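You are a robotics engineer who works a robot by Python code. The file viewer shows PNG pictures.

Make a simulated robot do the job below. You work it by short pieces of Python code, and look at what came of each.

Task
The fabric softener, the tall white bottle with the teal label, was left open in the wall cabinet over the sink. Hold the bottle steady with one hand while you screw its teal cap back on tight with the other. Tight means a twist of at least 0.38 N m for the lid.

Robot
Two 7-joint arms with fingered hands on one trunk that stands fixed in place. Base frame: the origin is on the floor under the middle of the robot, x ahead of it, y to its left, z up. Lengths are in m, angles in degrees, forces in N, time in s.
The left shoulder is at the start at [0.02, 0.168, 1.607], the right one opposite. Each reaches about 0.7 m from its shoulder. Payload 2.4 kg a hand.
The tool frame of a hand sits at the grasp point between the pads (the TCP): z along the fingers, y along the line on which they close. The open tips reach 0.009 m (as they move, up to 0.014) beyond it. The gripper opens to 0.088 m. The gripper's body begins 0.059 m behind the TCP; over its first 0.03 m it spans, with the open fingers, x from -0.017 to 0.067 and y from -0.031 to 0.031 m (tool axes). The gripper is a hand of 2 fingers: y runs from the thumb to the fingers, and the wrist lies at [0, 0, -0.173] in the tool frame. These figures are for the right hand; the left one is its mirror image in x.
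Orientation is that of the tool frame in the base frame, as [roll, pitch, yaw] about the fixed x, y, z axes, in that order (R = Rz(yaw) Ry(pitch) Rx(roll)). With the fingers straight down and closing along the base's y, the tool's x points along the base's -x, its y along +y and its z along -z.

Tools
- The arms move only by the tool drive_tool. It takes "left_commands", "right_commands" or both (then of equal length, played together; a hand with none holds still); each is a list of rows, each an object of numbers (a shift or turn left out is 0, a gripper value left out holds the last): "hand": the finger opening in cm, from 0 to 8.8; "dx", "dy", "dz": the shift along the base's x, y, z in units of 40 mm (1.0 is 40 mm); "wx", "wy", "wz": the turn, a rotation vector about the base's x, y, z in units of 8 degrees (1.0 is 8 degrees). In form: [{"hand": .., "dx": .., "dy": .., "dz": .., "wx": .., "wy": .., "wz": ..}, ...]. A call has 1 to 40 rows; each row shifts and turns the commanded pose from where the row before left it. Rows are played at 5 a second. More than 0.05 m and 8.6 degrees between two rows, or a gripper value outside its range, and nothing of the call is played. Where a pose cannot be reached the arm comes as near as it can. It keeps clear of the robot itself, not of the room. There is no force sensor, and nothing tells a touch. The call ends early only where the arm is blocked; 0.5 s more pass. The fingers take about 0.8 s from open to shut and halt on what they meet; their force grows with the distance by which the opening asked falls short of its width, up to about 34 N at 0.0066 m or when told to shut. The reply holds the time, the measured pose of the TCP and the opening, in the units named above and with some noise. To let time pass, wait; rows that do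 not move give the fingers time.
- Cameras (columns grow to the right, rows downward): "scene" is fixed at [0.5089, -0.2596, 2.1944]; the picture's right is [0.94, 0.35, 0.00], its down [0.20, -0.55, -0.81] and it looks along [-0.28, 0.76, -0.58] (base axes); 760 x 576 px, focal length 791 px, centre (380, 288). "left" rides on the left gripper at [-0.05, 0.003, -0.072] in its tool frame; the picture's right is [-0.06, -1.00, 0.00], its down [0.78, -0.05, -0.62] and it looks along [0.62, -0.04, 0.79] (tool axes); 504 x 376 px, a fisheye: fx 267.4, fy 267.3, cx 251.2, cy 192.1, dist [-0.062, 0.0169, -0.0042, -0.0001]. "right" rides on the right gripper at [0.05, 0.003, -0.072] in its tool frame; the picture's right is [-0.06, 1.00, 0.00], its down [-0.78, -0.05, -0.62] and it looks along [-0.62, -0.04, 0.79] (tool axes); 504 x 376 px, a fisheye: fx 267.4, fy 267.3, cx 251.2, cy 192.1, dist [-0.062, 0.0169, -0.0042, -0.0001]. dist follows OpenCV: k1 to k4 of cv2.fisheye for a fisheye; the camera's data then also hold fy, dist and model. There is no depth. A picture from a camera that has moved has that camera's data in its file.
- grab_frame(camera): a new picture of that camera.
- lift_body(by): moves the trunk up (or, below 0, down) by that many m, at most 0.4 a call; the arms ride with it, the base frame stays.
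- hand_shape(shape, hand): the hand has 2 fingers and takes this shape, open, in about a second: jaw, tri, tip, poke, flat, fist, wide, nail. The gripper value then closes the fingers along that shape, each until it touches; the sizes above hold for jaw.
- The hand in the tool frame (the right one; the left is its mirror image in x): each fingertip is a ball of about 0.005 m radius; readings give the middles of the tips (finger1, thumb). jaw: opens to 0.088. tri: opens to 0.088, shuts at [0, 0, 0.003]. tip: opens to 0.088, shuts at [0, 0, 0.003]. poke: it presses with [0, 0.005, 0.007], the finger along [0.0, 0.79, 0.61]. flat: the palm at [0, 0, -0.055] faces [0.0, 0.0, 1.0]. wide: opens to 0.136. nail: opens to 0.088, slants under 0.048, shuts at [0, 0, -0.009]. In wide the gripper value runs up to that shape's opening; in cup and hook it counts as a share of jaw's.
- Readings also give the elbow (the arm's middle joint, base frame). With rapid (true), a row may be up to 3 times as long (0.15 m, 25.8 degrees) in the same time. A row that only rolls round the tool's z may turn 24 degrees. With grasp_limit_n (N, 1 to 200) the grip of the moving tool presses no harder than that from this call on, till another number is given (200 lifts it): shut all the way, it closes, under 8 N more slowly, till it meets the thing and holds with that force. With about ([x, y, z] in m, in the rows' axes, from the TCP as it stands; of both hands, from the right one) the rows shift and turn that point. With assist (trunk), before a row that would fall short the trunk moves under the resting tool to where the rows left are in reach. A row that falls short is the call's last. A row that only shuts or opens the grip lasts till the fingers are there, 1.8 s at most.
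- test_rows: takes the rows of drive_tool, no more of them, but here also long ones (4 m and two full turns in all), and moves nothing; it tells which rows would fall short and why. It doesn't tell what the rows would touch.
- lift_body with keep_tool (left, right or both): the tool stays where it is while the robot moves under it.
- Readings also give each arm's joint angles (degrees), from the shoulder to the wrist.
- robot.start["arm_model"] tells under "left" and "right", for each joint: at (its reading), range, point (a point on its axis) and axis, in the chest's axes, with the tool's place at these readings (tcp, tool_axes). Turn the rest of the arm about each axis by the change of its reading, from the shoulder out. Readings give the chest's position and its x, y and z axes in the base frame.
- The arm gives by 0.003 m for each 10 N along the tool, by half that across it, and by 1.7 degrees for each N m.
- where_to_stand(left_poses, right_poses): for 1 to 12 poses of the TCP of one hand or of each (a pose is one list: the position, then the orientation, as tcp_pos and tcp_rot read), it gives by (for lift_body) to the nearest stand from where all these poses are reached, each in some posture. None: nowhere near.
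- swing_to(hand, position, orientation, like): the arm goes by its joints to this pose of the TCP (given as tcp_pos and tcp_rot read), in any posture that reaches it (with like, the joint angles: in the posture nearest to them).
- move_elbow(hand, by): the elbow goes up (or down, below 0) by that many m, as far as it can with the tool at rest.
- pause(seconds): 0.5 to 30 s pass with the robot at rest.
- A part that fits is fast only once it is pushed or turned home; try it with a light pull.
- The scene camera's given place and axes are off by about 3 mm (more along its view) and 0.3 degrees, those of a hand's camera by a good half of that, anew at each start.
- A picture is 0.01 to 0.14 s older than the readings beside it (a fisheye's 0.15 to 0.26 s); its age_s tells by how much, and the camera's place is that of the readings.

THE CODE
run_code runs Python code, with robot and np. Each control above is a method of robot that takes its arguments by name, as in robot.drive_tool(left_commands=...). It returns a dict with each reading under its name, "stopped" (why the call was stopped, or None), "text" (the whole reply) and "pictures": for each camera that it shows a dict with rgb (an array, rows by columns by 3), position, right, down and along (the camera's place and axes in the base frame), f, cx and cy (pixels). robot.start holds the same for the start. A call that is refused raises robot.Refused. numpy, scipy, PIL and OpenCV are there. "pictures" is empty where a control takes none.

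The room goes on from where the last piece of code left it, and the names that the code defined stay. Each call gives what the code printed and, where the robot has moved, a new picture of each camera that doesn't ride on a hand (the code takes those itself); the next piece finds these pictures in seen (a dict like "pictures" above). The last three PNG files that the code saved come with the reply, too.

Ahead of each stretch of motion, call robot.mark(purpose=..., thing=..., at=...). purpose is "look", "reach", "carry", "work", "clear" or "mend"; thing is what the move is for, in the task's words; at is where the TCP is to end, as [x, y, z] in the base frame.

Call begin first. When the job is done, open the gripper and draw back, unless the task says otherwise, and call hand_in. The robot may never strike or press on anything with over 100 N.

Request:
begin()

```text
The code runs in /workdir/runs/start0.
t: 0.0
left_tcp_pos: [0.2537, 0.3025, 1.7843]
left_tcp_rot: [-180.0, 0.1, -179.9]
left_grip_width: 0.0881
left_shape: jaw
left_fingertips: [[0.0006, 0.0486, 0.0036], [-0.0005, -0.0495, 0.0033]]
left_joint angles: [3.2, 143.7, 20.6, 77.6, -36.2, 115.2, -80.4]
left_elbow: [0.0326, 0.3211, 1.8319]
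right_tcp_pos: [0.2491, 0.0228, 1.7849]
right_tcp_rot: [179.9, -0.1, -179.9]
right_grip_width: 0.0879
right_shape: jaw
right_fingertips: [[-0.0002, 0.0488, 0.0042], [-0.0001, -0.0485, 0.0031]]
right_joint angles: [156.9, 7.8, -105.7, 69.9, -25.9, 108.9, 153.9]
right_elbow: [0.1329, -0.1767, 1.8536]
trunk travel left (down, up): [-0.835, 0.015]
chest position: [0.0026, 0.0025, 1.606]
chest axes: [[1.0, 0.0004, -0.0016], [-0.0004, 1.0, -0.0012], [0.0016, 0.0012, 1.0]]
at 0 s; pictures: scene
```

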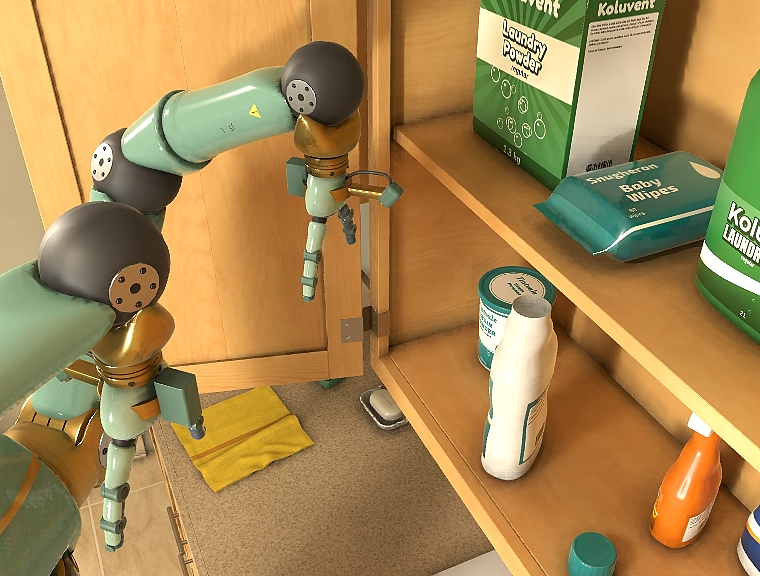

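```python
import json, cv2
from PIL import Image
print(robot.start.keys())
print(robot.start['arm_model'])
P={}
for c in ['scene','left','right']:
    r=robot.grab_frame(camera=c)
    p=r['pictures'][c]; P[c]=p
    print(c,{k:v for k,v in p.items() if k!='rgb'})
    im=Image.fromarray(p['rgb']); im=im.resize((im.width*2,im.height*2),Image.LANCZOS); im.save(f'{c}0.png')
```

```text
dict_keys(['stopped', 'text', 't', 'left_tcp_pos', 'left_tcp_rot', 'left_grip_width', 'left_shape', 'left_fingertips', 'left_joint angles', 'left_elbow', 'right_tcp_pos', 'right_tcp_rot', 'right_grip_width', 'right_shape', 'right_fingertips', 'right_joint angles', 'right_elbow', 'trunk travel left (down, up)', 'chest position', 'chest axes', 'pictures', 'arm_model'])
{'left': {'at': [3.16, 143.71, 20.65, 77.56, -36.2, 115.22, -80.42], 'range': [[-66.0, 170.0], [-23.0, 147.0], [-147.0, 147.0], [2.0, 144.0], [-164.0, 164.0], [-115.0, 115.0], [-172.0, 172.0]], 'point': [[0.0171, 0.1018, 0.0005], [0.0171, 0.1659, 0.0006], [0.0133, 0.2138, 0.0659], [0.03, 0.3178, 0.2256], [0.0944, 0.3233, 0.2799], [0.2456, 0.2978, 0.3526], [0.2458, 0.2979, 0.2976]], 'axis': [[0.0, -1.0, -0.0012], [0.9984, -0.0001, 0.057], [0.0459, -0.5908, -0.8055], [0.3836, 0.7549, -0.5319], [-0.8908, 0.1507, -0.4287], [0.1658, 0.9862, 0.0021], [-0.0032, -0.0016, 1.0]], 'slides': [False, False, False, False, False, False, False], 'tcp': [0.2462, 0.298, 0.1795], 'tool_axes': [[-1.0, -0.0007, -0.0032], [-0.0007, 1.0, 0.0016], [0.0032, 0.0016, -1.0]]}, 'right': {'at': [156.87, 7.81, -105.7, 69.86, -25.9, 108.91, 153.91], 'range': [[-66.0, 170.0], [-23.0, 147.0], [-147.0, 147.0], [2.0, 144.0], [-164.0, 164.0], [-115.0, 115.0], [-172.0, 172.0]], 'point': [[0.0171, -0.1057, 0.0003], [0.0171, -0.1697, 0.0002], [0.0485, -0.1809, 0.0741],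 [0.1301, -0.1806, 0.2471], [0.1704, -0.1254, 0.2967], [0.2409, 0.0186, 0.3525], [0.2411, 0.0188, 0.2975]], 'axis': [[0.0, -1.0, -0.0012], [0.9204, 0.0005, -0.3911], [0.3875, -0.137, 0.9116], [-0.8716, 0.2676, 0.4107], [0.4153, 0.8482, 0.3287], [-0.8978, 0.4404, -0.002], [0.004, 0.0036, -1.0]], 'slides': [False, False, False, False, False, False, False], 'tcp': [0.2416, 0.0192, 0.1794], 'tool_axes': [[-1.0, 0.0006, -0.004], [0.0006, 1.0, 0.0036], [0.004, 0.0036, -1.0]]}}
scene {'position': array([ 0.5089, -0.2596,  2.1944]), 'right': array([0.9383, 0.3459, 0.    ]), 'down': array([ 0.2022, -0.5484, -0.8114]), 'along': array([-0.2807,  0.7613, -0.5844]), 'f': 791.3, 'cx': 380.0, 'cy': 288.0, 'age_s': 0.094}
left {'position': array([0.3026, 0.3053, 1.8558]), 'right': array([ 0.0622, -0.998 ,  0.0013]), 'down': array([-0.7836, -0.0479,  0.6194]), 'along': array([-0.6181, -0.0395, -0.7851]), 'f': 267.4, 'cx': 251.2, 'cy': 192.1, 'fy': 267.3, 'dist': array([-0.062 ,  0.0169, -0.0042, -0.0001]), 'model': 'fisheye', 'age_s': 0.199}
right {'position': array([0.1974, 0.026 , 1.8557]), 'right': array([0.0616, 0.9981, 0.003 ]), 'down': array([ 0.7838, -0.0502,  0.6189]), 'along': array([ 0.6179, -0.0358, -0.7855]), 'f': 267.4, 'cx': 251.2, 'cy': 192.1, 'fy': 267.3, 'dist': array([-0.062 ,  0.0169, -0.0042, -0.0001]), 'model': 'fisheye', 'age_s': 0.239}
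at 0 s; pictures: scene0.png, left0.png, right0.png
```

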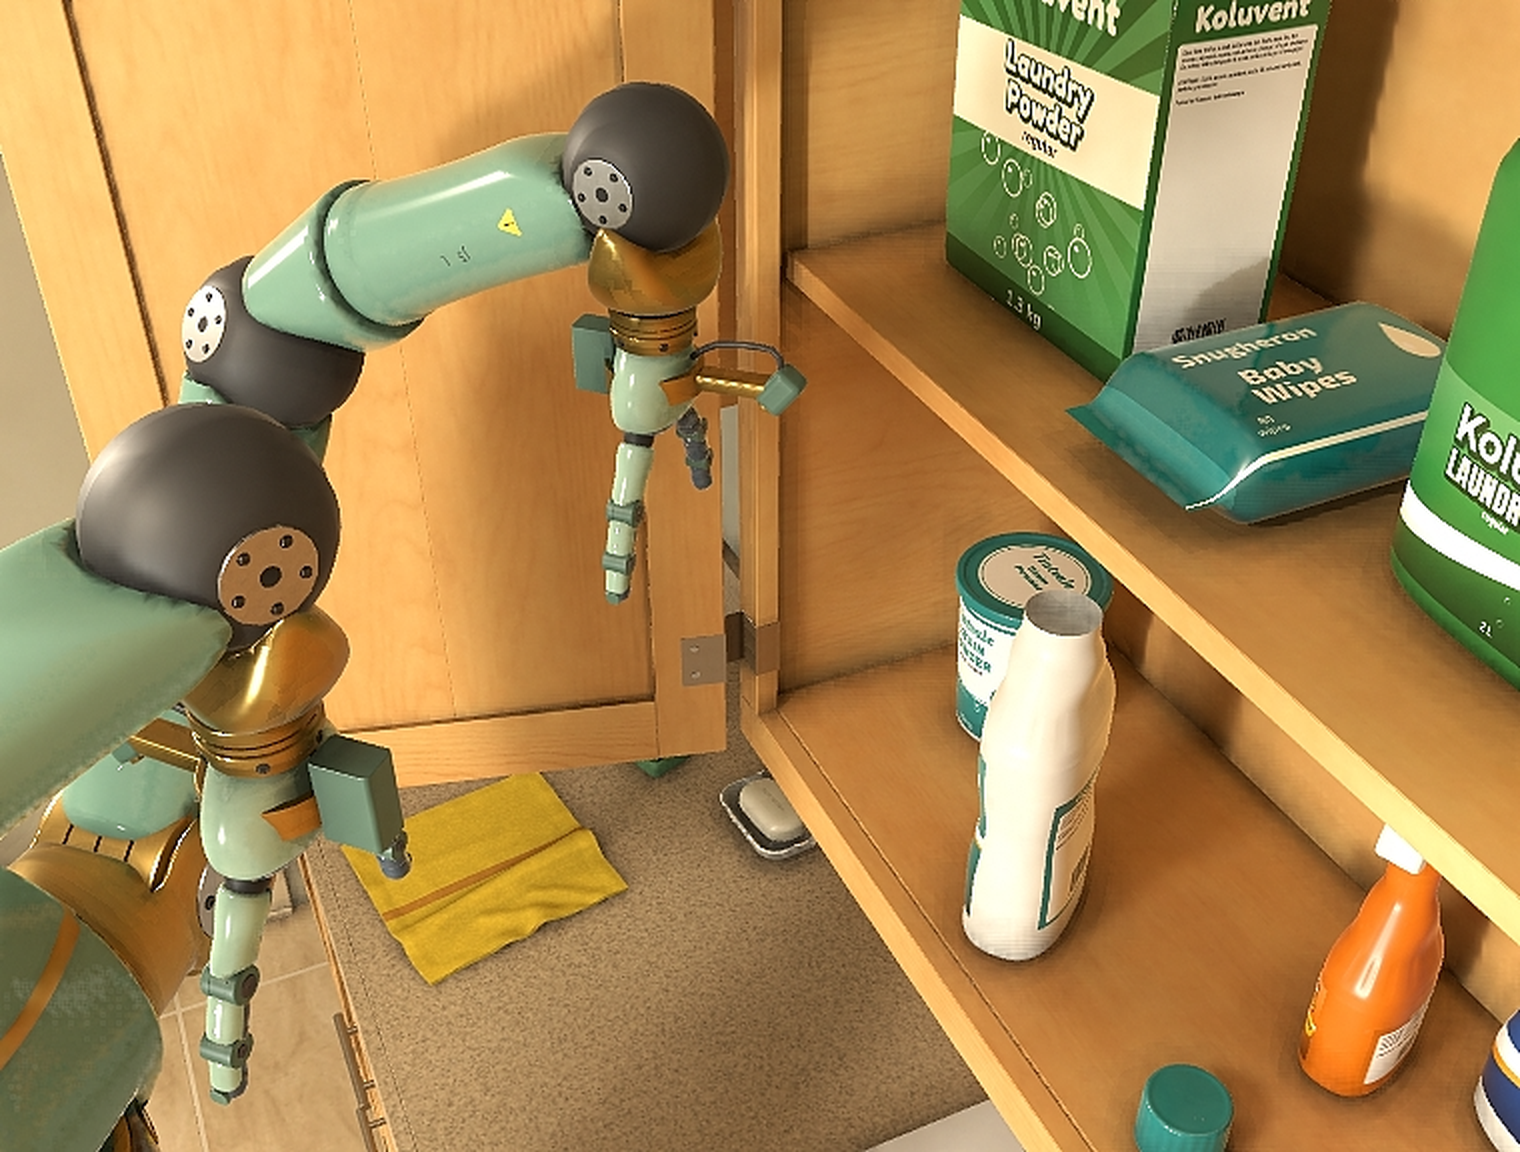

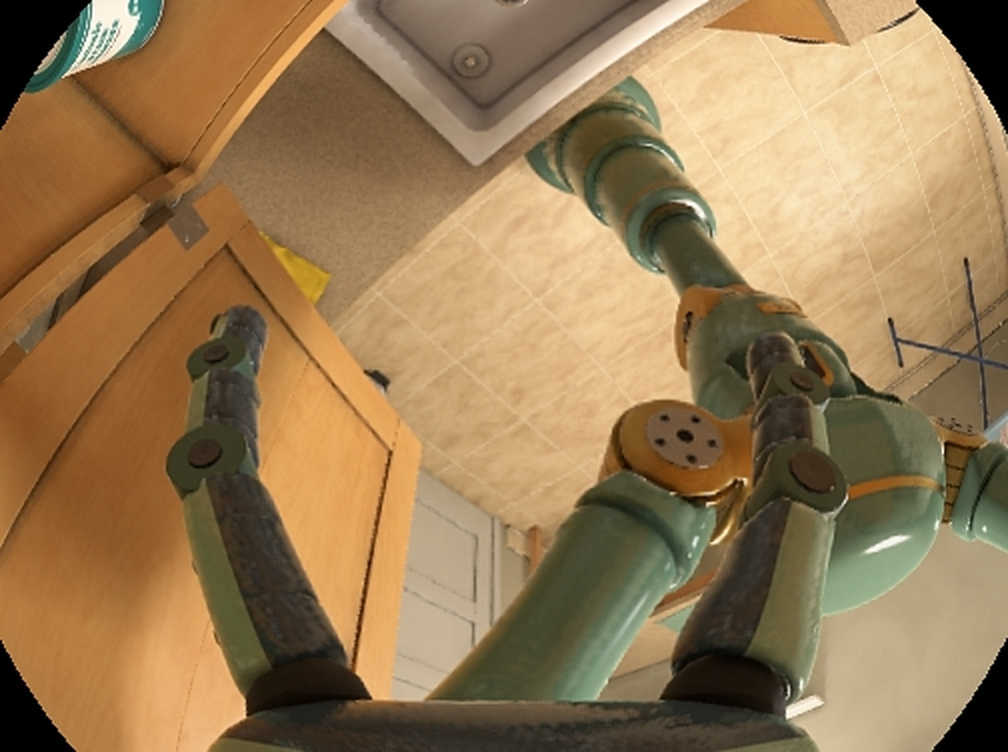

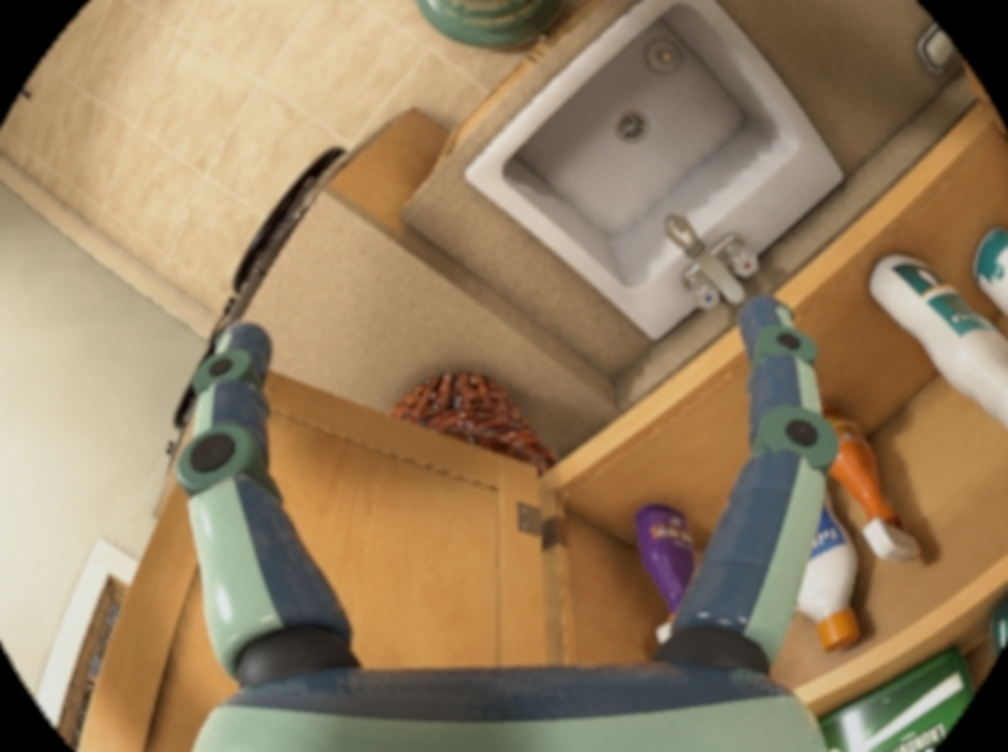

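```python
from scipy.spatial.transform import Rotation as Rot
np.set_printoptions(precision=4,suppress=True)
def ray(p,u,v):
    if p.get('model')=='fisheye':
        K=np.array([[p['f'],0,p['cx']],[0,p['fy'],p['cy']],[0,0,1]])
        xd=(u-p['cx'])/p['f']; yd=(v-p['cy'])/p['fy']; td=np.hypot(xd,yd); k=p['dist']; t=td
        for _ in range(30):
            f=t*(1+k[0]*t**2+k[1]*t**4+k[2]*t**6+k[3]*t**8)-td
            df=1+3*k[0]*t**2+5*k[1]*t**4+7*k[2]*t**6+9*k[3]*t**8
            t-=f/df
        s=np.sin(t)/max(td,1e-9)
        d=np.array([xd*s,yd*s,np.cos(t)])
    else:
        d=np.array([(u-p['cx'])/p['f'],(v-p['cy'])/p['f'],1.0])
    w=d[0]*p['right']+d[1]*p['down']+d[2]*p['along']
    return np.array(p['position']),w/np.linalg.norm(w)
def proj(p,X):
    X=np.atleast_2d(X)-p['position']
    x=X@p['right'];y=X@p['down'];z=X@p['along']
    if p.get('model')=='fisheye':
        r=np.hypot(x,y);t=np.arctan2(r,z);k=p['dist']
        td=t*(1+k[0]*t**2+k[1]*t**4+k[2]*t**6+k[3]*t**8)
        return np.c_[p['cx']+p['f']*td*x/np.maximum(r,1e-9),p['cy']+p['fy']*td*y/np.maximum(r,1e-9)]
    return np.c_[p['cx']+p['f']*x/z,p['cy']+p['f']*y/z]
def tri(*obs):
    A=np.zeros((3,3));b=np.zeros(3);rs=[]
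    for p,u,v in obs:
        o,d=ray(p,u,v);M=np.eye(3)-np.outer(d,d);A+=M;b+=M@o;rs.append((o,M))
    X=np.linalg.solve(A,b)
    return X,[round(float(np.linalg.norm(M@(X-o))),4) for o,M in rs]
def onz(p,u,v,z):
    o,d=ray(p,u,v);return o+d*(z-o[2])/d[2]
def crop(p,box,s,name,grid=20,pts=None):
    im=Image.fromarray(p['rgb']).crop(box); im=im.resize((im.width*s,im.height*s),Image.BICUBIC)
    a=np.array(im).copy()
    if grid:
        for x in range((box[0]//grid+1)*grid,box[2],grid):
            X=int((x-box[0]+.5)*s); cv2.line(a,(X,0),(X,8),(255,0,0),1); cv2.putText(a,str(x),(X-12,20),0,0.4,(255,0,0),1)
        for y in range((box[1]//grid+1)*grid,box[3],grid):
            Y=int((y-box[1]+.5)*s); cv2.line(a,(0,Y),(8,Y),(255,0,0),1); cv2.putText(a,str(y),(10,Y+4),0,0.4,(255,0,0),1)
        for x in range((box[0]//grid+1)*grid,box[2],grid):
            for y in range((box[1]//grid+1)*grid,box[3],grid):
                cv2.circle(a,(int((x-box[0]+.5)*s),int((y-box[1]+.5)*s)),1,(255,0,0),-1)
    if pts is not None:
        for q in pts:
            if np.all(np.abs(q)<5000): cv2.circle(a,(int((q[0]-box[0]+.5)*s),int((q[1]-box[1]+.5)*s)),1,(255,0,255),-1)
    Image.fromarray(a).save(name)
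crop(P['scene'],(440,250,760,576),4,'a.png')
crop(P['right'],(304,20,504,376),4,'b.png')
crop(P['left'],(0,0,220,220),5,'c.png')
```

```text
at 0 s; pictures: a.png, b.png, c.png
```

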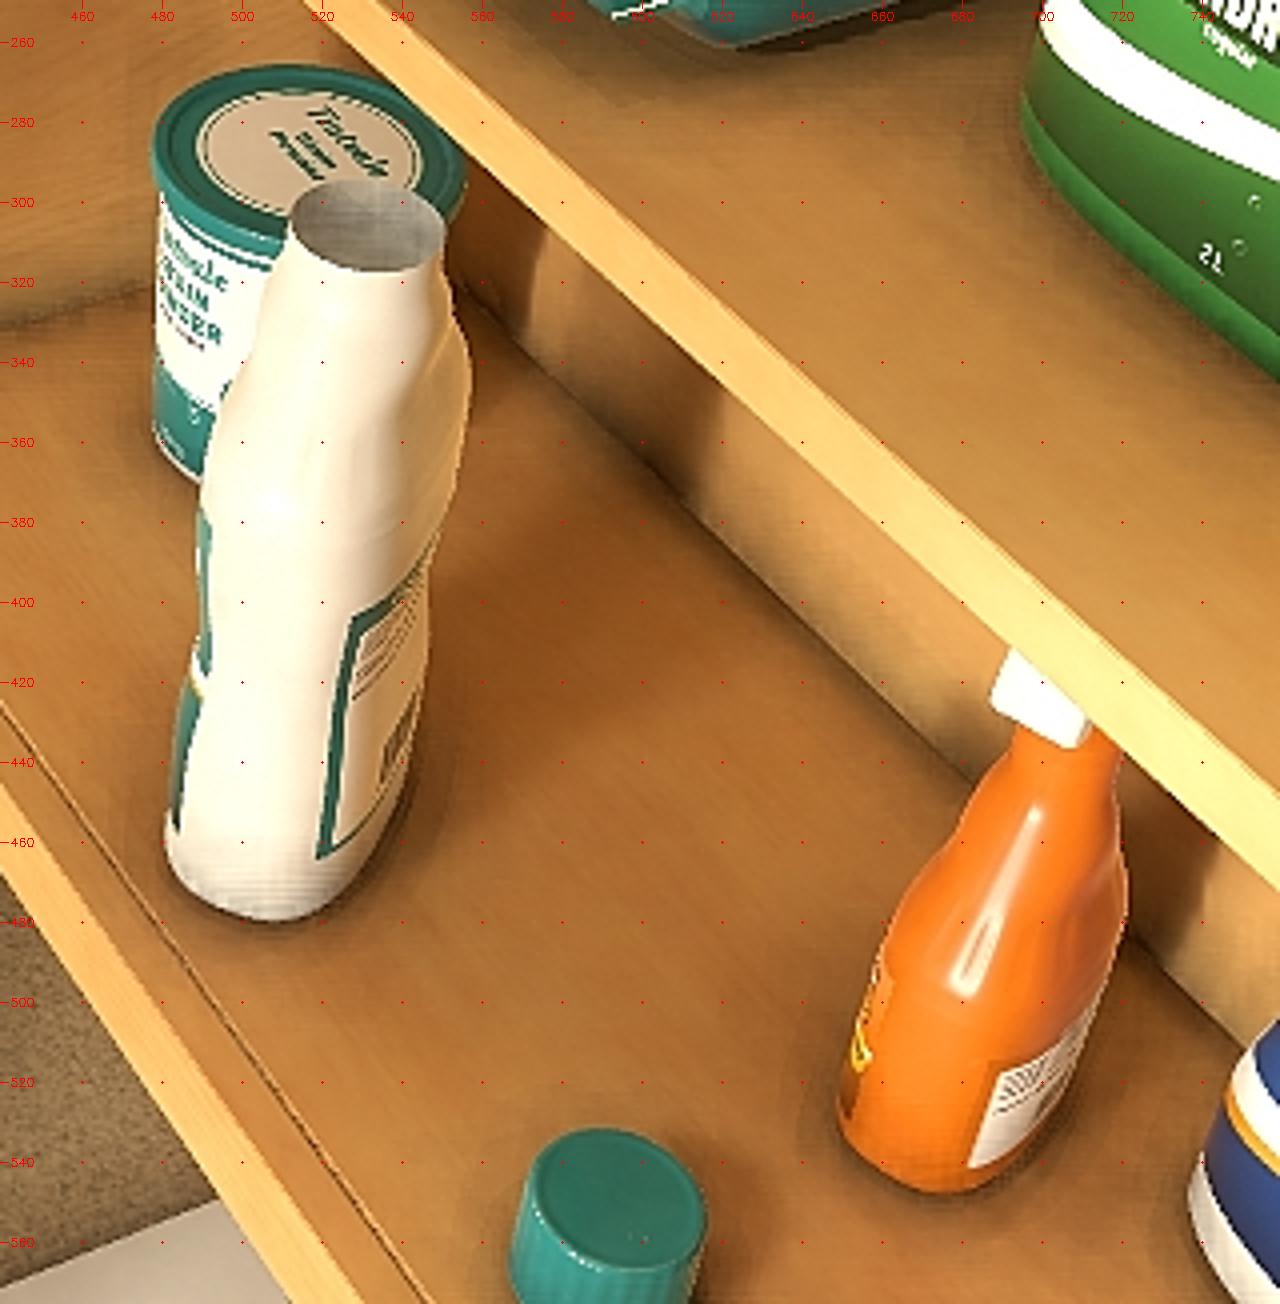

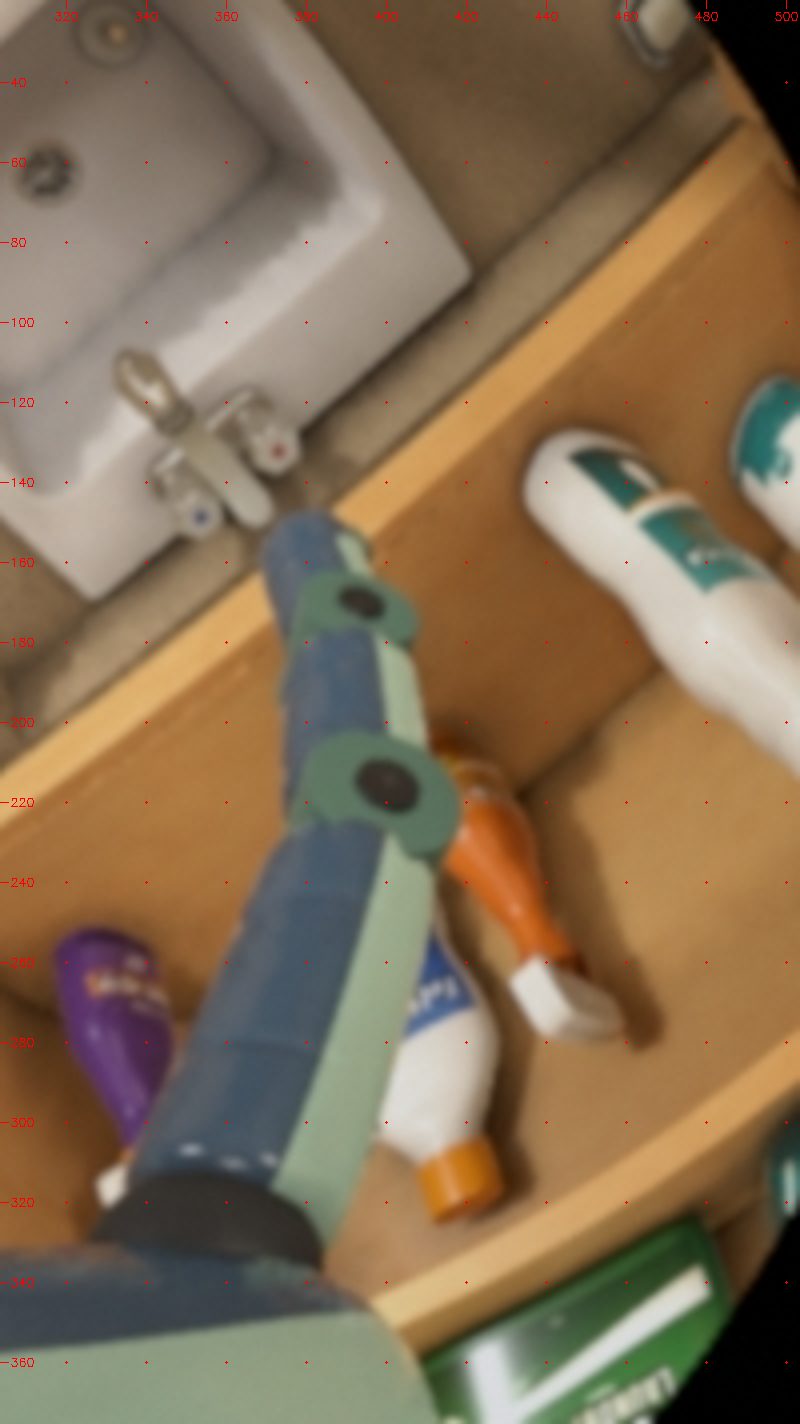

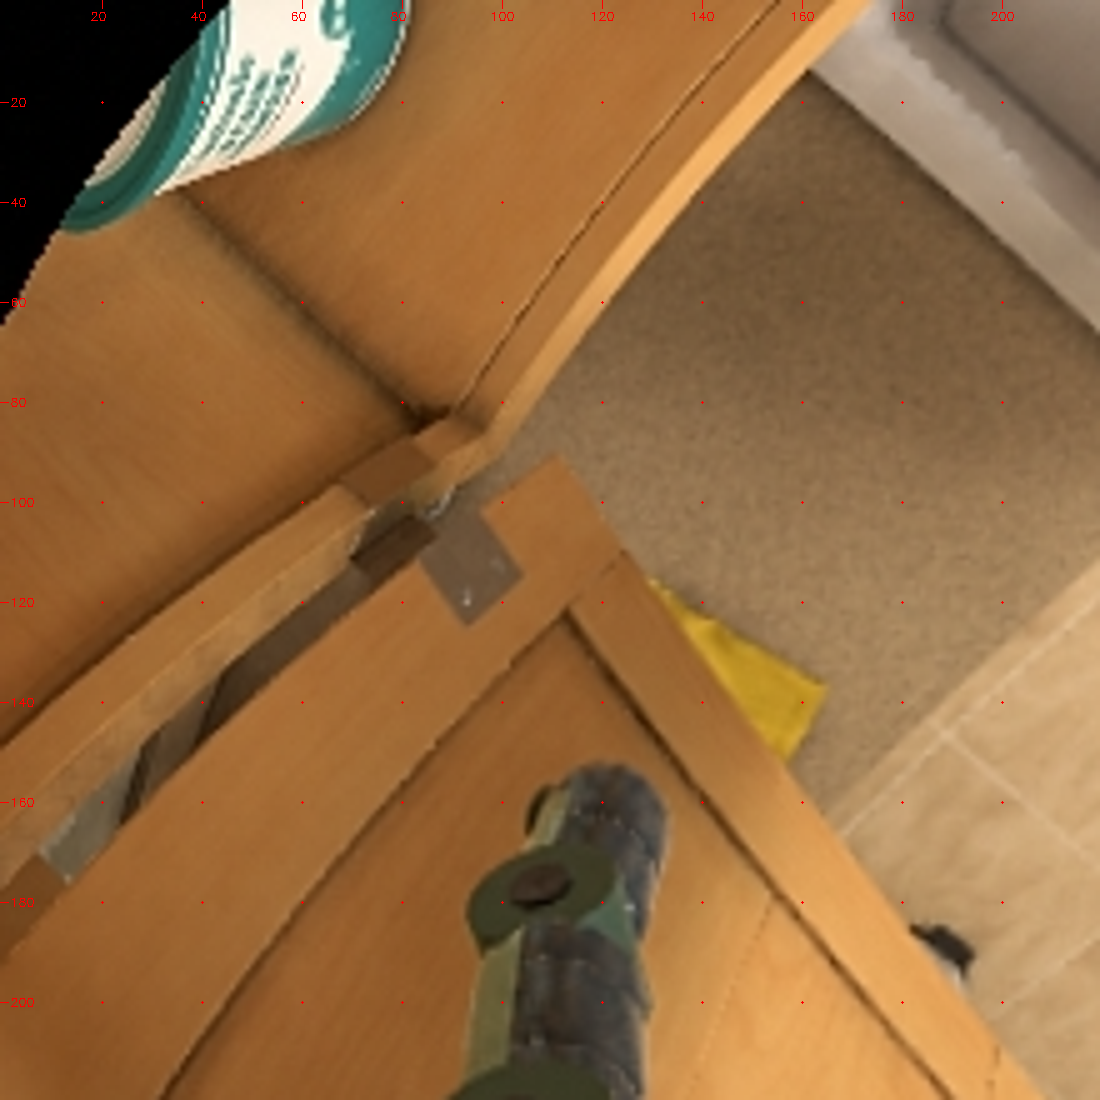

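```python
S,L,R_=P['scene'],P['left'],P['right']
print('door corner',tri((S,362.5,375),(L,110.5,90.5)))
print('hinge corners',tri((S,340.5,318.5),(L,93,124.5)),tri((S,341.5,342.5),(L,104,114.5)))
print('frame inner corner',tri((S,388,354),(L,90,82.5)), tri((S,377.5,357),(L,96,86)))
print('door free lower',tri((S,327,350.5),(L,113.5,121.5)))
crop(S,(330,100,450,400),4,'a.png')
```

```text
door corner (array([0.1699, 0.5813, 1.3774]), [0.0003, 0.0003])
hinge corners (array([0.148 , 0.5559, 1.4999]), [0.0002, 0.0002]) (array([0.1462, 0.5596, 1.4522]), [0.0005, 0.0005])
frame inner corner (array([0.199 , 0.6155, 1.4007]), [0.0004, 0.0004]) (array([0.19  , 0.5971, 1.4068]), [0.0009, 0.0009])
door free lower (array([0.1271, 0.5477, 1.4411]), [0.0011, 0.0011])
at 0 s; pictures: a.png
```

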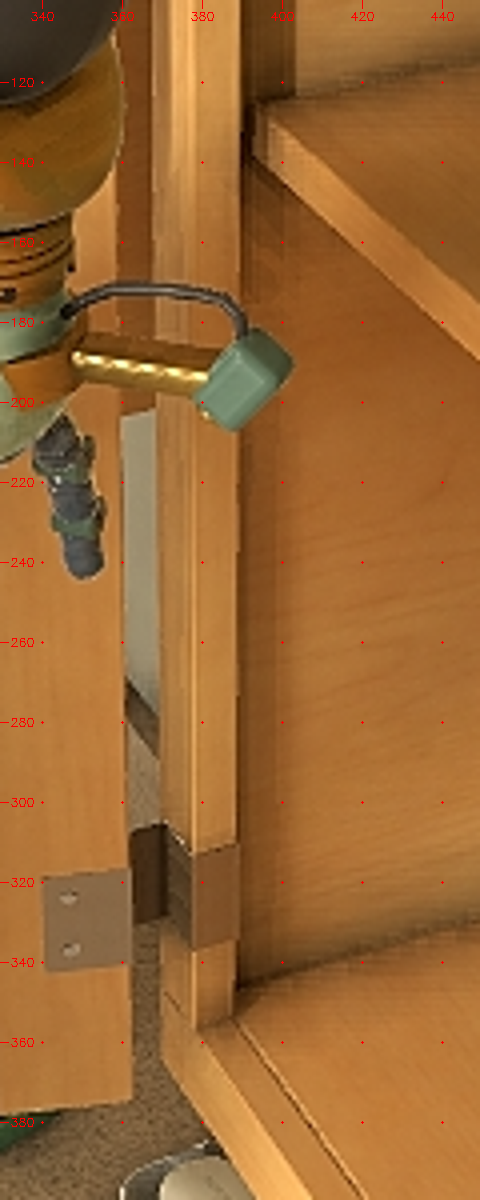

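```python
def line3(pa,pts_a,pb,pts_b):
    def pl(p,pts):
        D=np.array([ray(p,*q)[1] for q in pts]); n=np.linalg.svd(D)[2][-1]; return n,n@p['position']
    n1,d1=pl(pa,pts_a);n2,d2=pl(pb,pts_b)
    t=np.cross(n1,n2);t/=np.linalg.norm(t)
    X=np.linalg.solve(np.array([n1,n2,t]),[d1,d2,t@np.array([.45,.3,1.5])])
    return X,t
print('seam',line3(S,[(388.5,354.5),(440,425.5),(500,510),(547,575)],L,[(91,82),(119,41),(155,0)]))
print('front top edge',line3(S,[(378.5,357),(440,446),(530,575)],R_,[(304,226),(372,171),(397,153),(440,113),(490,62)]))
print('upper shelf top edge',line3(S,[(396,126),(528,250),(759,447)],R_,[(404,356),(440,336),(503,293)]))
print('upper shelf bot edge',line3(S,[(394,139),(515,250),(759,472)],R_,[(396,344),(440,322),(503,278)]))
for z in (1.400,1.405,1.41):
    print(z,'seam',onz(S,388.5,354.5,z),onz(S,547,575,z),'edge',onz(S,530,575,z),'back',onz(S,560,325,z),onz(S,750,510,z))
    print('  bottle base near',onz(S,507,479,z),'R',onz(R_,436,133,z))
    for h in (0.03,0.04):print('  cap top',h,onz(S,593.5,549,z+h))
for z in (1.62,1.64,1.66,1.68): print('mouth',onz(S,531,306,z),np.linalg.norm(onz(S,511.3,305,z)-onz(S,550.8,308,z)))
```

```text
seam (array([0.4778, 0.3264, 1.4154]), array([ 0.7029, -0.7113,  0.009 ]))
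front top edge (array([0.4689, 0.3152, 1.4092]), array([-0.6959,  0.7177, -0.025 ]))
upper shelf top edge (array([0.4771, 0.3336, 1.7839]), array([ 0.694 , -0.7198,  0.0188]))
upper shelf bot edge (array([0.4863, 0.3309, 1.7621]), array([-0.7169,  0.6969,  0.0171]))
1.4 seam [0.2002 0.6156 1.4   ] [0.5005 0.3148 1.4   ] edge [0.4822 0.3081 1.4   ] back [0.4351 0.7799 1.4   ] [0.719  0.4929 1.4   ]
  bottle base near [0.4261 0.4373 1.4   ] R [0.4118 0.4355 1.4   ]
  cap top 0.03 [0.544  0.3449 1.43  ]
  cap top 0.04 [0.5436 0.3369 1.44  ]
1.405 seam [0.2021 0.61   1.405 ] [0.5005 0.3112 1.405 ] edge [0.4824 0.3046 1.405 ] back [0.4356 0.7733 1.405 ] [0.7177 0.4881 1.405 ]
  bottle base near [0.4266 0.4329 1.405 ] R [0.4095 0.431  1.405 ]
  cap top 0.03 [0.5438 0.3409 1.435 ]
  cap top 0.04 [0.5433 0.333  1.445 ]
1.41 seam [0.204  0.6045 1.41  ] [0.5006 0.3076 1.41  ] edge [0.4826 0.301  1.41  ] back [0.436  0.7668 1.41  ] [0.7164 0.4834 1.41  ]
  bottle base near [0.4272 0.4285 1.41  ] R [0.4071 0.4265 1.41  ]
  cap top 0.03 [0.5436 0.3369 1.44  ]
  cap top 0.04 [0.5431 0.329  1.45  ]
mouth [0.4164 0.5168 1.62  ] 0.046978869766832826
mouth [0.4197 0.4897 1.64  ] 0.045343115248489066
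mouth [0.4229 0.4627 1.66  ] 0.04370736073014525
mouth [0.4261 0.4357 1.68  ] 0.042071606211801484
at 0 s; pictures: none, as the robot has not moved
```

```python
def Rtool(z,y):
    z=np.array(z,float);z/=np.linalg.norm(z);y=np.array(y,float);y-=z*(y@z);y/=np.linalg.norm(y);return np.c_[np.cross(y,z),y,z]
def rpy(R): return Rot.from_matrix(R).as_euler('xyz',degrees=True)
def dirv(az,el): a,e=np.radians([az,el]);return np.array([np.cos(a)*np.cos(e),np.sin(a)*np.cos(e),np.sin(e)])
def Rh(az,el,flip=1): return Rtool(dirv(az,el),flip*dirv(az+90,0))
def pose(p,R): return [float(x) for x in list(p)+list(rpy(R))]
cap=np.array([0.5435,0.336,1.428])
for az in (45,):
  for el in (0,-10,-20,-30,-45,-60,-75,-90):
    for fl in (1,):
        try:
            r=robot.where_to_stand(right_poses=[pose(cap,Rh(az,el,fl))]); print(az,el,fl,r['text'])
        except Exception as e: print(az,el,e)
print({k:v for k,v in r.items() if k!='pictures'})
```

```text
code5:13: UserWarning: Gimbal lock detected. Setting third angle to zero since it is not possible to uniquely determine all angles.
  r=robot.where_to_stand(right_poses=[pose(cap,Rh(az,el,fl))]); print(az,el,fl,r['text'])
45 0 1 by: None
45 -10 1 by: None
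45 -20 1 by: None
45 -30 1 by: None
45 -45 1 by: None
45 -60 1 by: None
45 -75 1 by: None
45 -90 1 by: None
{'stopped': None, 'text': 'by: None', 'by': None}
at 0 s; pictures: scene
```

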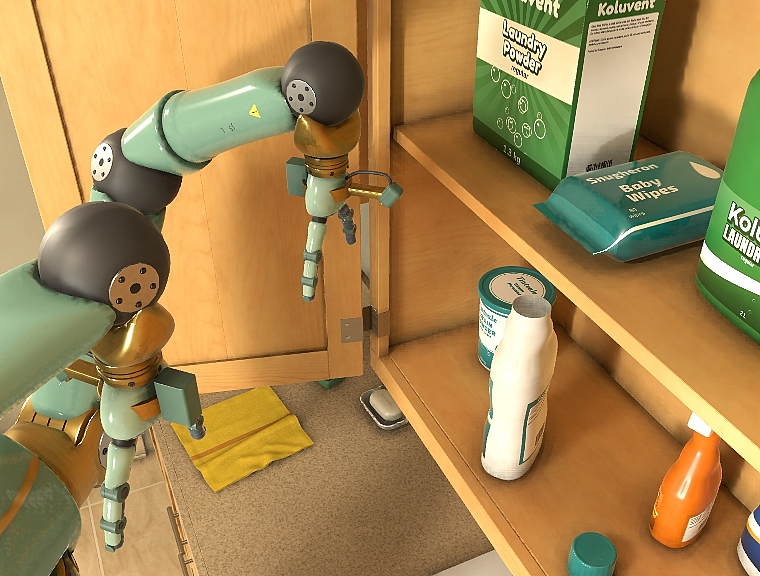

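```python
import warnings; warnings.filterwarnings('ignore')
def wts(l=None,r=None):
    k={}
    if l:k['left_poses']=l
    if r:k['right_poses']=r
    try: return robot.where_to_stand(**k)['by']
    except Exception as e: return str(e)
n=np.array([1,1,0])/2**.5; t=np.array([1,-1,0])/2**.5
for d in (0,0.01,0.02,0.03,0.05,0.08,0.12):
    print(d,[ (el,wts(r=[pose(cap-d*n,Rh(44,el))])) for el in (0,-15,-30)])
for el in (0,-15,-30,-45,-60,-75,-89.9):
    print('left cap',el,[ (az,fl,wts(l=[pose(cap,Rh(az,el,fl))])) for az in (0,20,45) for fl in (1,-1)])
bot=np.array([0.42,0.465,1.52])
for z in (1.47,1.52,1.6):
    bot[2]=z
    print('right bottle',z,[wts(r=[pose(bot,Rh(az,el))]) for az in (45,58) for el in (0,-10)])
```

```text
0 [(0, None), (-15, None), (-30, None)]
0.01 [(0, None), (-15, None), (-30, None)]
0.02 [(0, None), (-15, None), (-30, None)]
0.03 [(0, None), (-15, None), (-30, None)]
0.05 [(0, None), (-15, None), (-30, None)]
0.08 [(0, -0.2), (-15, -0.1), (-30, -0.1)]
0.12 [(0, -0.2), (-15, -0.1), (-30, -0.1)]
left cap 0 [(0, 1, -0.1), (0, -1, -0.1), (20, 1, 0.0), (20, -1, 0.0), (45, 1, -0.1), (45, -1, -0.1)]
left cap -15 [(0, 1, 0.0), (0, -1, 0.0), (20, 1, 0.0), (20, -1, 0.0), (45, 1, -0.1), (45, -1, -0.1)]
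left cap -30 [(0, 1, 0.0), (0, -1, 0.0), (20, 1, 0.0), (20, -1, 0.0), (45, 1, -0.1), (45, -1, -0.1)]
left cap -45 [(0, 1, 0.0), (0, -1, 0.0), (20, 1, 0.0), (20, -1, 0.0), (45, 1, 0.0), (45, -1, 0.0)]
left cap -60 [(0, 1, 0.0), (0, -1, 0.0), (20, 1, 0.0), (20, -1, 0.0), (45, 1, 0.0), (45, -1, 0.0)]
left cap -75 [(0, 1, None), (0, -1, None), (20, 1, None), (20, -1, None), (45, 1, None), (45, -1, None)]
left cap -89.9 [(0, 1, None), (0, -1, None), (20, 1, None), (20, -1, None), (45, 1, None), (45, -1, None)]
right bottle 1.47 [None, None, None, None]
right bottle 1.52 [None, None, None, None]
right bottle 1.6 [None, None, None, None]
at 0 s; pictures: scene
```

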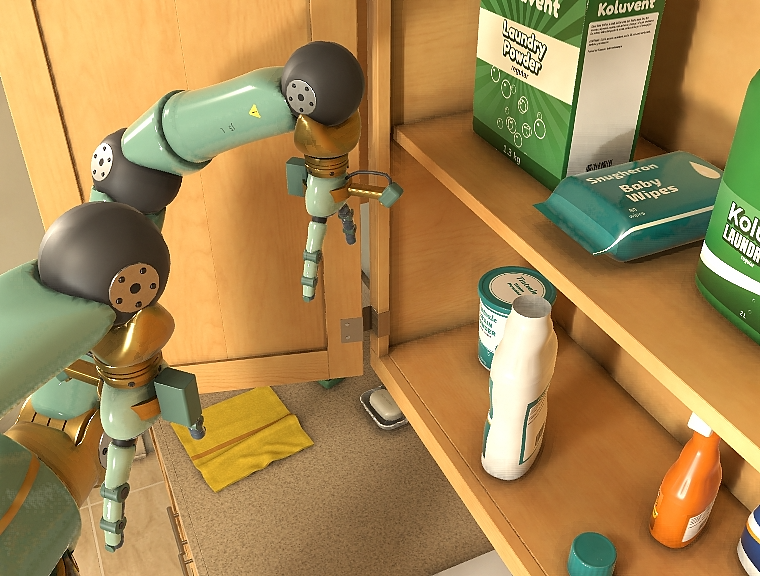

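```python
# door plane
print('door bottom edge',line3(S,[(362,375),(280,384),(200,393)],L,[(111,90.5),(150,148),(209,214)]))
for q in [(362,375),(200,393)]: print(onz(S,*q,1.378))
print(onz(L,110.5,90.5,1.378),onz(L,210,215,1.378))
print('right door',onz(R_,268,232,1.378),onz(R_,134,186,1.378))
# cap fit
def circ(c,r,N=72,ax=None):
    a=np.linspace(0,2*np.pi,N,endpoint=False);return np.array(c)+np.c_[r*np.cos(a),r*np.sin(a),0*a]
from scipy.optimize import least_squares
def fitcirc(p,pts,z):
    Q=np.array([onz(p,u,v,z) for u,v in pts])[:,:2]
    f=least_squares(lambda x:np.linalg.norm(Q-x[:2],axis=1)-x[2],[*Q.mean(0),0.02]);return f.x,f.fun
crop(S,(555,520,630,576),12,'a.png',grid=10)
crop(S,(490,285,570,365),12,'b.png',grid=10)
st=robot.start
def Rof(r): return Rot.from_euler('xyz',r,degrees=True).as_matrix()
def rows_between(p0,R0,p1,R1,N,hand=None):
    dp=(np.array(p1)-p0)/N/0.04; w=np.degrees(Rot.from_matrix(R1@R0.T).as_rotvec())/N/8
    return [dict(dx=dp[0],dy=dp[1],dz=dp[2],wx=w[0],wy=w[1],wz=w[2]) for _ in range(N)]
rows=rows_between(np.array(st['left_tcp_pos']),Rof(st['left_tcp_rot']),cap-0.1*dirv(30,-12)+[0,0,.03],Rh(30,-12),14)
r=robot.test_rows(left_commands=rows);print({k:v for k,v in r.items() if k!='pictures'})
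```

```text
door bottom edge (array([0.2106, 0.6169, 1.3676]), array([-0.8124, -0.576 ,  0.0901]))
[0.1698 0.5805 1.378 ]
[-0.0424  0.4598  1.378 ]
[0.1698 0.5809 1.378 ] [-0.1518  0.3785  1.378 ]
right door [0.7083 0.0398 1.378 ] [ 0.5364 -0.2769  1.378 ]
{'stopped': None, 'text': 'every row is in reach\nleft fingertips at the last pose, as now bent (base frame): [[0.433, 0.329, 1.479], [0.483, 0.243, 1.479]]', 'every row is in reach': '', 'left fingertips at the last pose, as now bent (base frame)': [[0.433, 0.329, 1.479], [0.483, 0.243, 1.479]]}
at 0 s; pictures: scene, a.png, b.png
```

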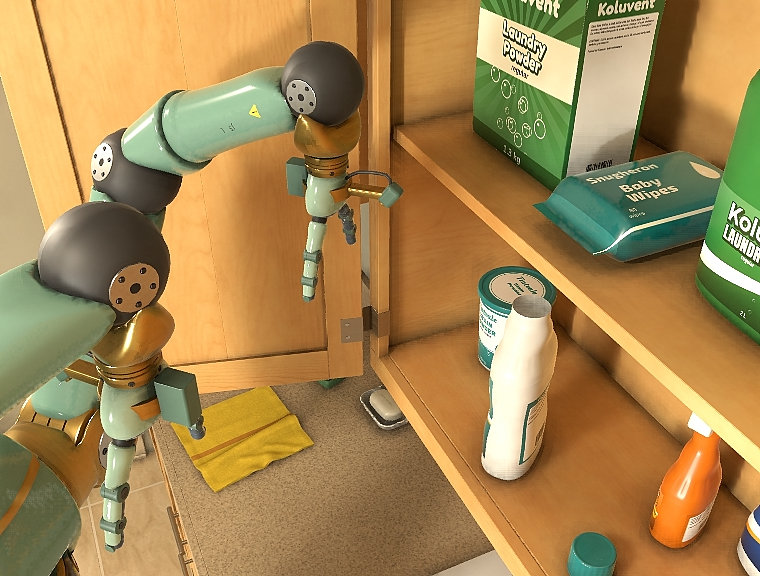

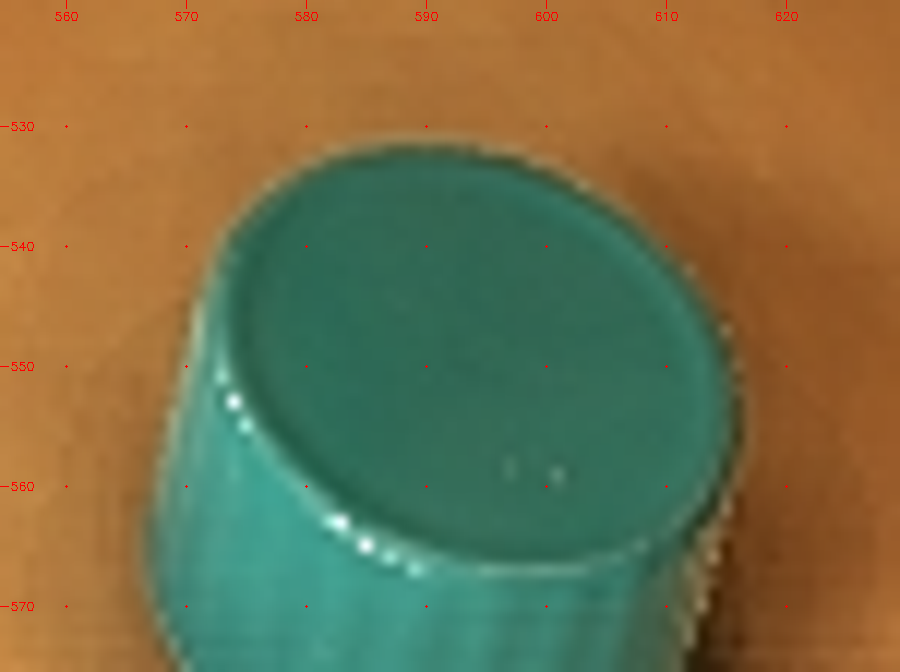

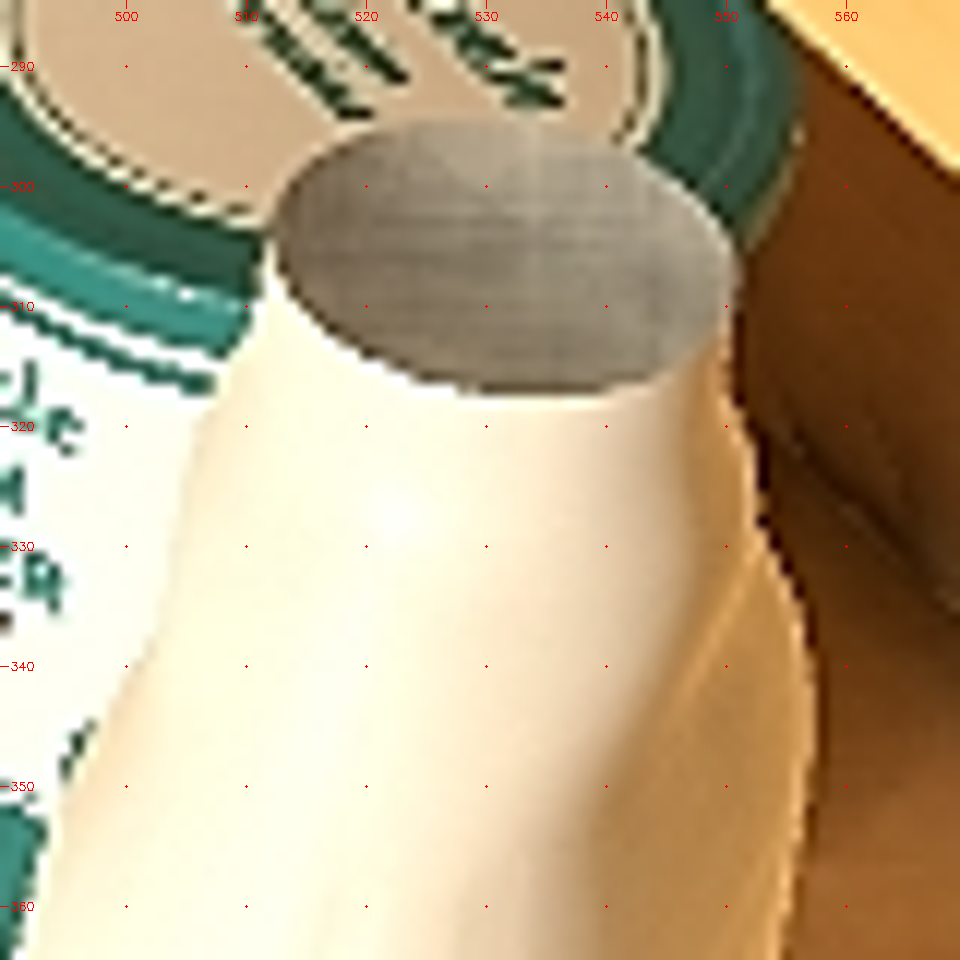

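```python
top=[(590,531.3),(580,533.5),(573.5,539.5),(572.3,548),(575,555),(582.5,563),(590,566.5),(599,567.3),(608,565.3),(615,559),(616,552),(612,542),(604,535)]
for z in (1.435,1.44,1.445):
    x,f=fitcirc(S,top,z);print(z,x,np.abs(f).max())
    for zb in (1.405,1.41):
        q=proj(S,circ([x[0],x[1],zb],x[2]+.0005,360));i=q[:,0].argmin();j=np.where((abs(q[:,1]-575)<.3)&(q[:,0]<590))[0];print('  ',zb,q[i],q[j,0])
mouth=[(527,294.4),(518,296.2),(513,300.5),(511.8,304.5),(514,309.5),(520,314),(528,317),(536,317.5),(544,316),(549.5,311.5),(550.8,307),(547,300.7),(540,296.5)]
for z in (1.64,1.65,1.66,1.67): x,f=fitcirc(S,mouth,z);print('mouth',z,x,np.abs(f).max())
AM=st['arm_model'];CH=np.array(st['chest position']);CA=np.array(st['chest axes']).T
def fk(side,q,full=False):
    m=AM[side];Rr=np.eye(3);tt=np.zeros(3);pts=[];axs=[]
    for i in range(7):
        a=np.array(m['axis'][i]);a/=np.linalg.norm(a);p=np.array(m['point'][i])
        pts.append(CH+CA@(Rr@p+tt));axs.append(CA@Rr@a)
        Ri=Rot.from_rotvec(a*np.radians(q[i]-m['at'][i])).as_matrix()
        tt=tt+Rr@(p-Ri@p);Rr=Rr@Ri
    p=CH+CA@(Rr@np.array(m['tcp'])+tt);Rt=CA@Rr@np.array(m['tool_axes']).T
    return (p,Rt,np.array(pts),np.array(axs)) if full else (p,Rt)
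def ik(side,p,Rt,q0,it=60,mid=0.0):
    q=np.array(q0,float);rg=np.array(AM[side]['range'])
    for _ in range(it):
        pp,RR,pts,axs=fk(side,q,True)
        e=np.r_[p-pp,0.2*Rot.from_matrix(Rt@RR.T).as_rotvec()]
        J=np.r_[np.cross(axs,pp-pts).T,0.2*axs.T]
        Ji=J.T@np.linalg.inv(J@J.T+1e-5*np.eye(6))
        dq=np.degrees(Ji@e)
        u=(q-rg.mean(1))/(np.ptp(rg,axis=1)/2)
        dq+=(np.eye(7)-Ji@J)@(-mid*u**5)
        dq*=min(1,15/max(np.abs(dq).max(),1e-9))
        q=np.clip(q+dq,rg[:,0],rg[:,1])
        if np.linalg.norm(e)<1e-4 and mid==0:break
    return q,np.linalg.norm(e),pts[3]
print(fk('left',st['left_joint angles'])[0],fk('right',st['right_joint angles'])[0])
def interp(p0,R0,p1,R1,s):
    return np.array(p0)+(np.array(p1)-p0)*s, Rot.from_rotvec(Rot.from_matrix(R1@R0.T).as_rotvec()*s).as_matrix()@R0
def follow(side,q,p1,R1,N=10,mid=2,show=False):
    p0,R0=fk(side,q)
    for i in range(1,N+1):
        q,e,el=ik(side,*interp(p0,R0,p1,R1,i/N),q,it=12,mid=mid)
        if show or i==N: print('  ',side,np.round(q),round(e,4),el,'door',round((el[:2]-[.17,.581])@[.533,-.846],3))
    return q
ql=follow('left',st['left_joint angles'],cap,Rh(30,-12),show=True)
def Rdown(yaz): return Rtool([0,0,-1],dirv(yaz,0))
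for H,az in [((0.38,0.12,1.55),-10),((0.36,0.14,1.58),-20),((0.36,0.10,1.58),-20),((0.33,0.16,1.6),-30)]:
    print(H,az);follow('left',ql,np.array(H),Rh(az,-12));follow('right',st['right_joint angles'],np.array(H),Rdown(az+180))
```

```text
1.435 [0.5443 0.341  0.0242] 0.000539845331591949
   1.405 [567.9698 561.5523] [573.5707 573.832 ]
   1.41 [568.5736 558.9018] [577.047  577.3569]
1.44 [0.5441 0.3371 0.024 ] 0.0005362909113575051
   1.405 [567.3392 564.3071] [570.8112 571.0223]
   1.41 [567.9429 561.6568] [573.5435 573.8048]
1.445 [0.5438 0.3331 0.0239] 0.0005327364911697947
   1.405 [566.7044 567.08  ] [568.5311 568.6876]
   1.41 [567.3081 564.43  ] [570.5744 570.7797]
mouth 1.64 [0.4198 0.4904 0.0224] 0.00034484526739977234
mouth 1.65 [0.4214 0.4769 0.022 ] 0.0003386251146866165
mouth 1.66 [0.4231 0.4633 0.0216] 0.0003324049620094943
mouth 1.67 [0.4247 0.4498 0.0212] 0.0003261848093215891
[0.2489 0.3009 1.7846] [0.2443 0.0221 1.7849]
   left [  4. 139.  20.  88. -42. 102. -74.] 0.0 [0.029  0.3373 1.8191] door 0.131
   left [  4. 135.  19.  97. -50.  90. -67.] 0.0 [0.0301 0.3524 1.8061] door 0.119
   left [  3. 132.  17. 105. -60.  77. -59.] 0.0 [0.0357 0.3644 1.794 ] door 0.112
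   left [ -0. 130.  15. 111. -72.  66. -48.] 0.0 [0.0467 0.3718 1.7846] door 0.111
   left [ -6. 129.  12. 116. -88.  55. -34.] 0.0 [0.0651 0.3737 1.7785] door 0.119
   left [ -16.  129.   12.  117. -110.   49.  -14.] 0.0 [0.0935 0.3733 1.769 ] door 0.135
   left [ -30.  128.   17.  116. -132.   50.    5.] 0.0 [0.1286 0.3755 1.7445] door 0.152
   left [ -46.  129.   23.  111. -151.   55.   21.] 0.0 [0.1658 0.3706 1.7142] door 0.176
   left [ -60.  135.   26.  102. -164.   59.   37.] 0.0 [0.2044 0.3519 1.6842] door 0.212
   left [ -66.  147.   17.   89. -164.   62.   59.] 0.0416 [0.2415 0.3088 1.6766] door 0.268
(0.38, 0.12, 1.55) -10
   left [ -45.  134.   34.  144. -164.   74.   34.] 0.0695 [0.176  0.3513 1.7327] door 0.198
   right [ 115.   -9. -102.   61.  -60.   89.   77.] 0.0 [ 0.2601 -0.1005  1.7143] door 0.625
(0.36, 0.14, 1.58) -20
   left [ -49.  104.   49.  144. -164.   51.    1.] 0.0587 [0.0942 0.4264 1.6481] door 0.09
   right [ 120.  -12. -101.   58.  -56.   91.   88.] 0.0 [ 0.2456 -0.0825  1.7316] door 0.602
(0.36, 0.1, 1.58) -20
   left [ -52.  118.   52.  144. -164.   62.   13.] 0.0644 [0.145  0.3964 1.685 ] door 0.143
   right [ 121.   -3. -102.   70.  -56.   89.   90.] 0.0 [ 0.2521 -0.1265  1.7413] door 0.642
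(0.33, 0.16, 1.6) -30
   left [ -22.   81.   36.  144. -131.   38.  -42.] 0.0603 [0.03   0.438  1.5732] door 0.046
   right [ 125.  -15. -101.   58.  -51.   92.  101.] 0.0 [ 0.2301 -0.069   1.7477] door 0.582
at 0 s; pictures: none, as the robot has not moved
```

```python
rng=np.random.default_rng(0)
def margin(side,q):
    rg=np.array(AM[side]['range']);return np.minimum(q-rg[:,0],rg[:,1]-q).min()
def door(el): return (el[:2]-[.17,.581])@[.533,-.846]
def best(side,p,Rt,dz,seeds):
    out=[]
    for s in seeds:
        q,e,el=ik(side,np.array(p)-[0,0,dz],Rt,s,it=40,mid=15)
        q,e,el=ik(side,np.array(p)-[0,0,dz],Rt,q,it=10)
        if e<1e-3: out.append((margin(side,q),q,el+[0,0,dz]))
    return max(out,key=lambda x:x[0]) if out else None
cap=np.array([0.544,0.337,1.425])
up=[[-40,125,20,100,-130,50,10],[-50,130,40,90,-150,60,40]]
for dz in (0,-0.1,-0.2,-0.3):
    print('dz',dz)
    for name,p,Rt in [('cap30',cap,Rh(30,-12)),('cap10',cap,Rh(10,-12)),('bot75',[.423,.463,1.53],Rh(75,0)),('bot75t',[.423,.463,1.53],Rh(75,-15)),('work',[.35,.12,1.5+dz/2],Rh(-30,0))]:
        b=best('left',p,Rt,dz,up)
        print('  ',name,None if b is None else (round(b[0]),np.round(b[1]),b[2],round(door(b[2]),3)))
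```

```text
dz 0
   cap30 None
   cap10 None
   bot75 (4, array([ -54.,  143.,   10.,   96., -139.,   92.,   51.]), array([0.2105, 0.3293, 1.7139]), np.float64(0.235))
   bot75t (9, array([ -46.,  138.,   13.,   97., -131.,   83.,   41.]), array([0.1856, 0.3462, 1.7277]), np.float64(0.207))
   work None
dz -0.1
   cap30 (3, array([ -55.,  140.,   25.,   96., -161.,   59.,   39.]), array([0.2109, 0.3317, 1.6093]), np.float64(0.233))
   cap10 None
   bot75 (7, array([ -37.,  140.,   11.,   99., -138.,   91.,   35.]), array([0.1672, 0.3375, 1.6597]), np.float64(0.205))
   bot75t (11, array([ -32.,  136.,   16.,   96., -126.,   86.,   24.]), array([0.1493, 0.3492, 1.6624]), np.float64(0.185))
   work None
dz -0.2
   cap30 (11, array([ -43.,  136.,   31.,   95., -148.,   56.,   18.]), array([0.1776, 0.3445, 1.5402]), np.float64(0.204))
   cap10 (9, array([ -45.,  121.,   40.,   96., -155.,   35.,    2.]), array([0.1438, 0.3916, 1.4993]), np.float64(0.146))
   bot75 (7, array([ -26.,  140.,   16.,   92., -135.,   89.,   17.]), array([0.1366, 0.3369, 1.5847]), np.float64(0.189))
   bot75t (9, array([ -25.,  138.,   23.,   86., -122.,   87.,    6.]), array([0.1319, 0.3412, 1.5836]), np.float64(0.183))
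   work None
dz -0.3
   cap30 (10, array([ -36.,  137.,   40.,   87., -132.,   55.,   -3.]), array([0.1617, 0.3391, 1.463 ]), np.float64(0.2))
   cap10 (19, array([ -33.,  128.,   38.,   88., -126.,   32.,  -20.]), array([0.135 , 0.3716, 1.4453]), np.float64(0.159))
   bot75 (5, array([ -24.,  142.,   25.,   77., -133.,   86.,   -3.]), array([0.1308, 0.3252, 1.4986]), np.float64(0.195))
   bot75t (4, array([ -27.,  143.,   34.,   65., -120.,   88.,  -15.]), array([0.1413, 0.3183, 1.4977]), np.float64(0.207))
   work None
at 0 s; pictures: none, as the robot has not moved
```

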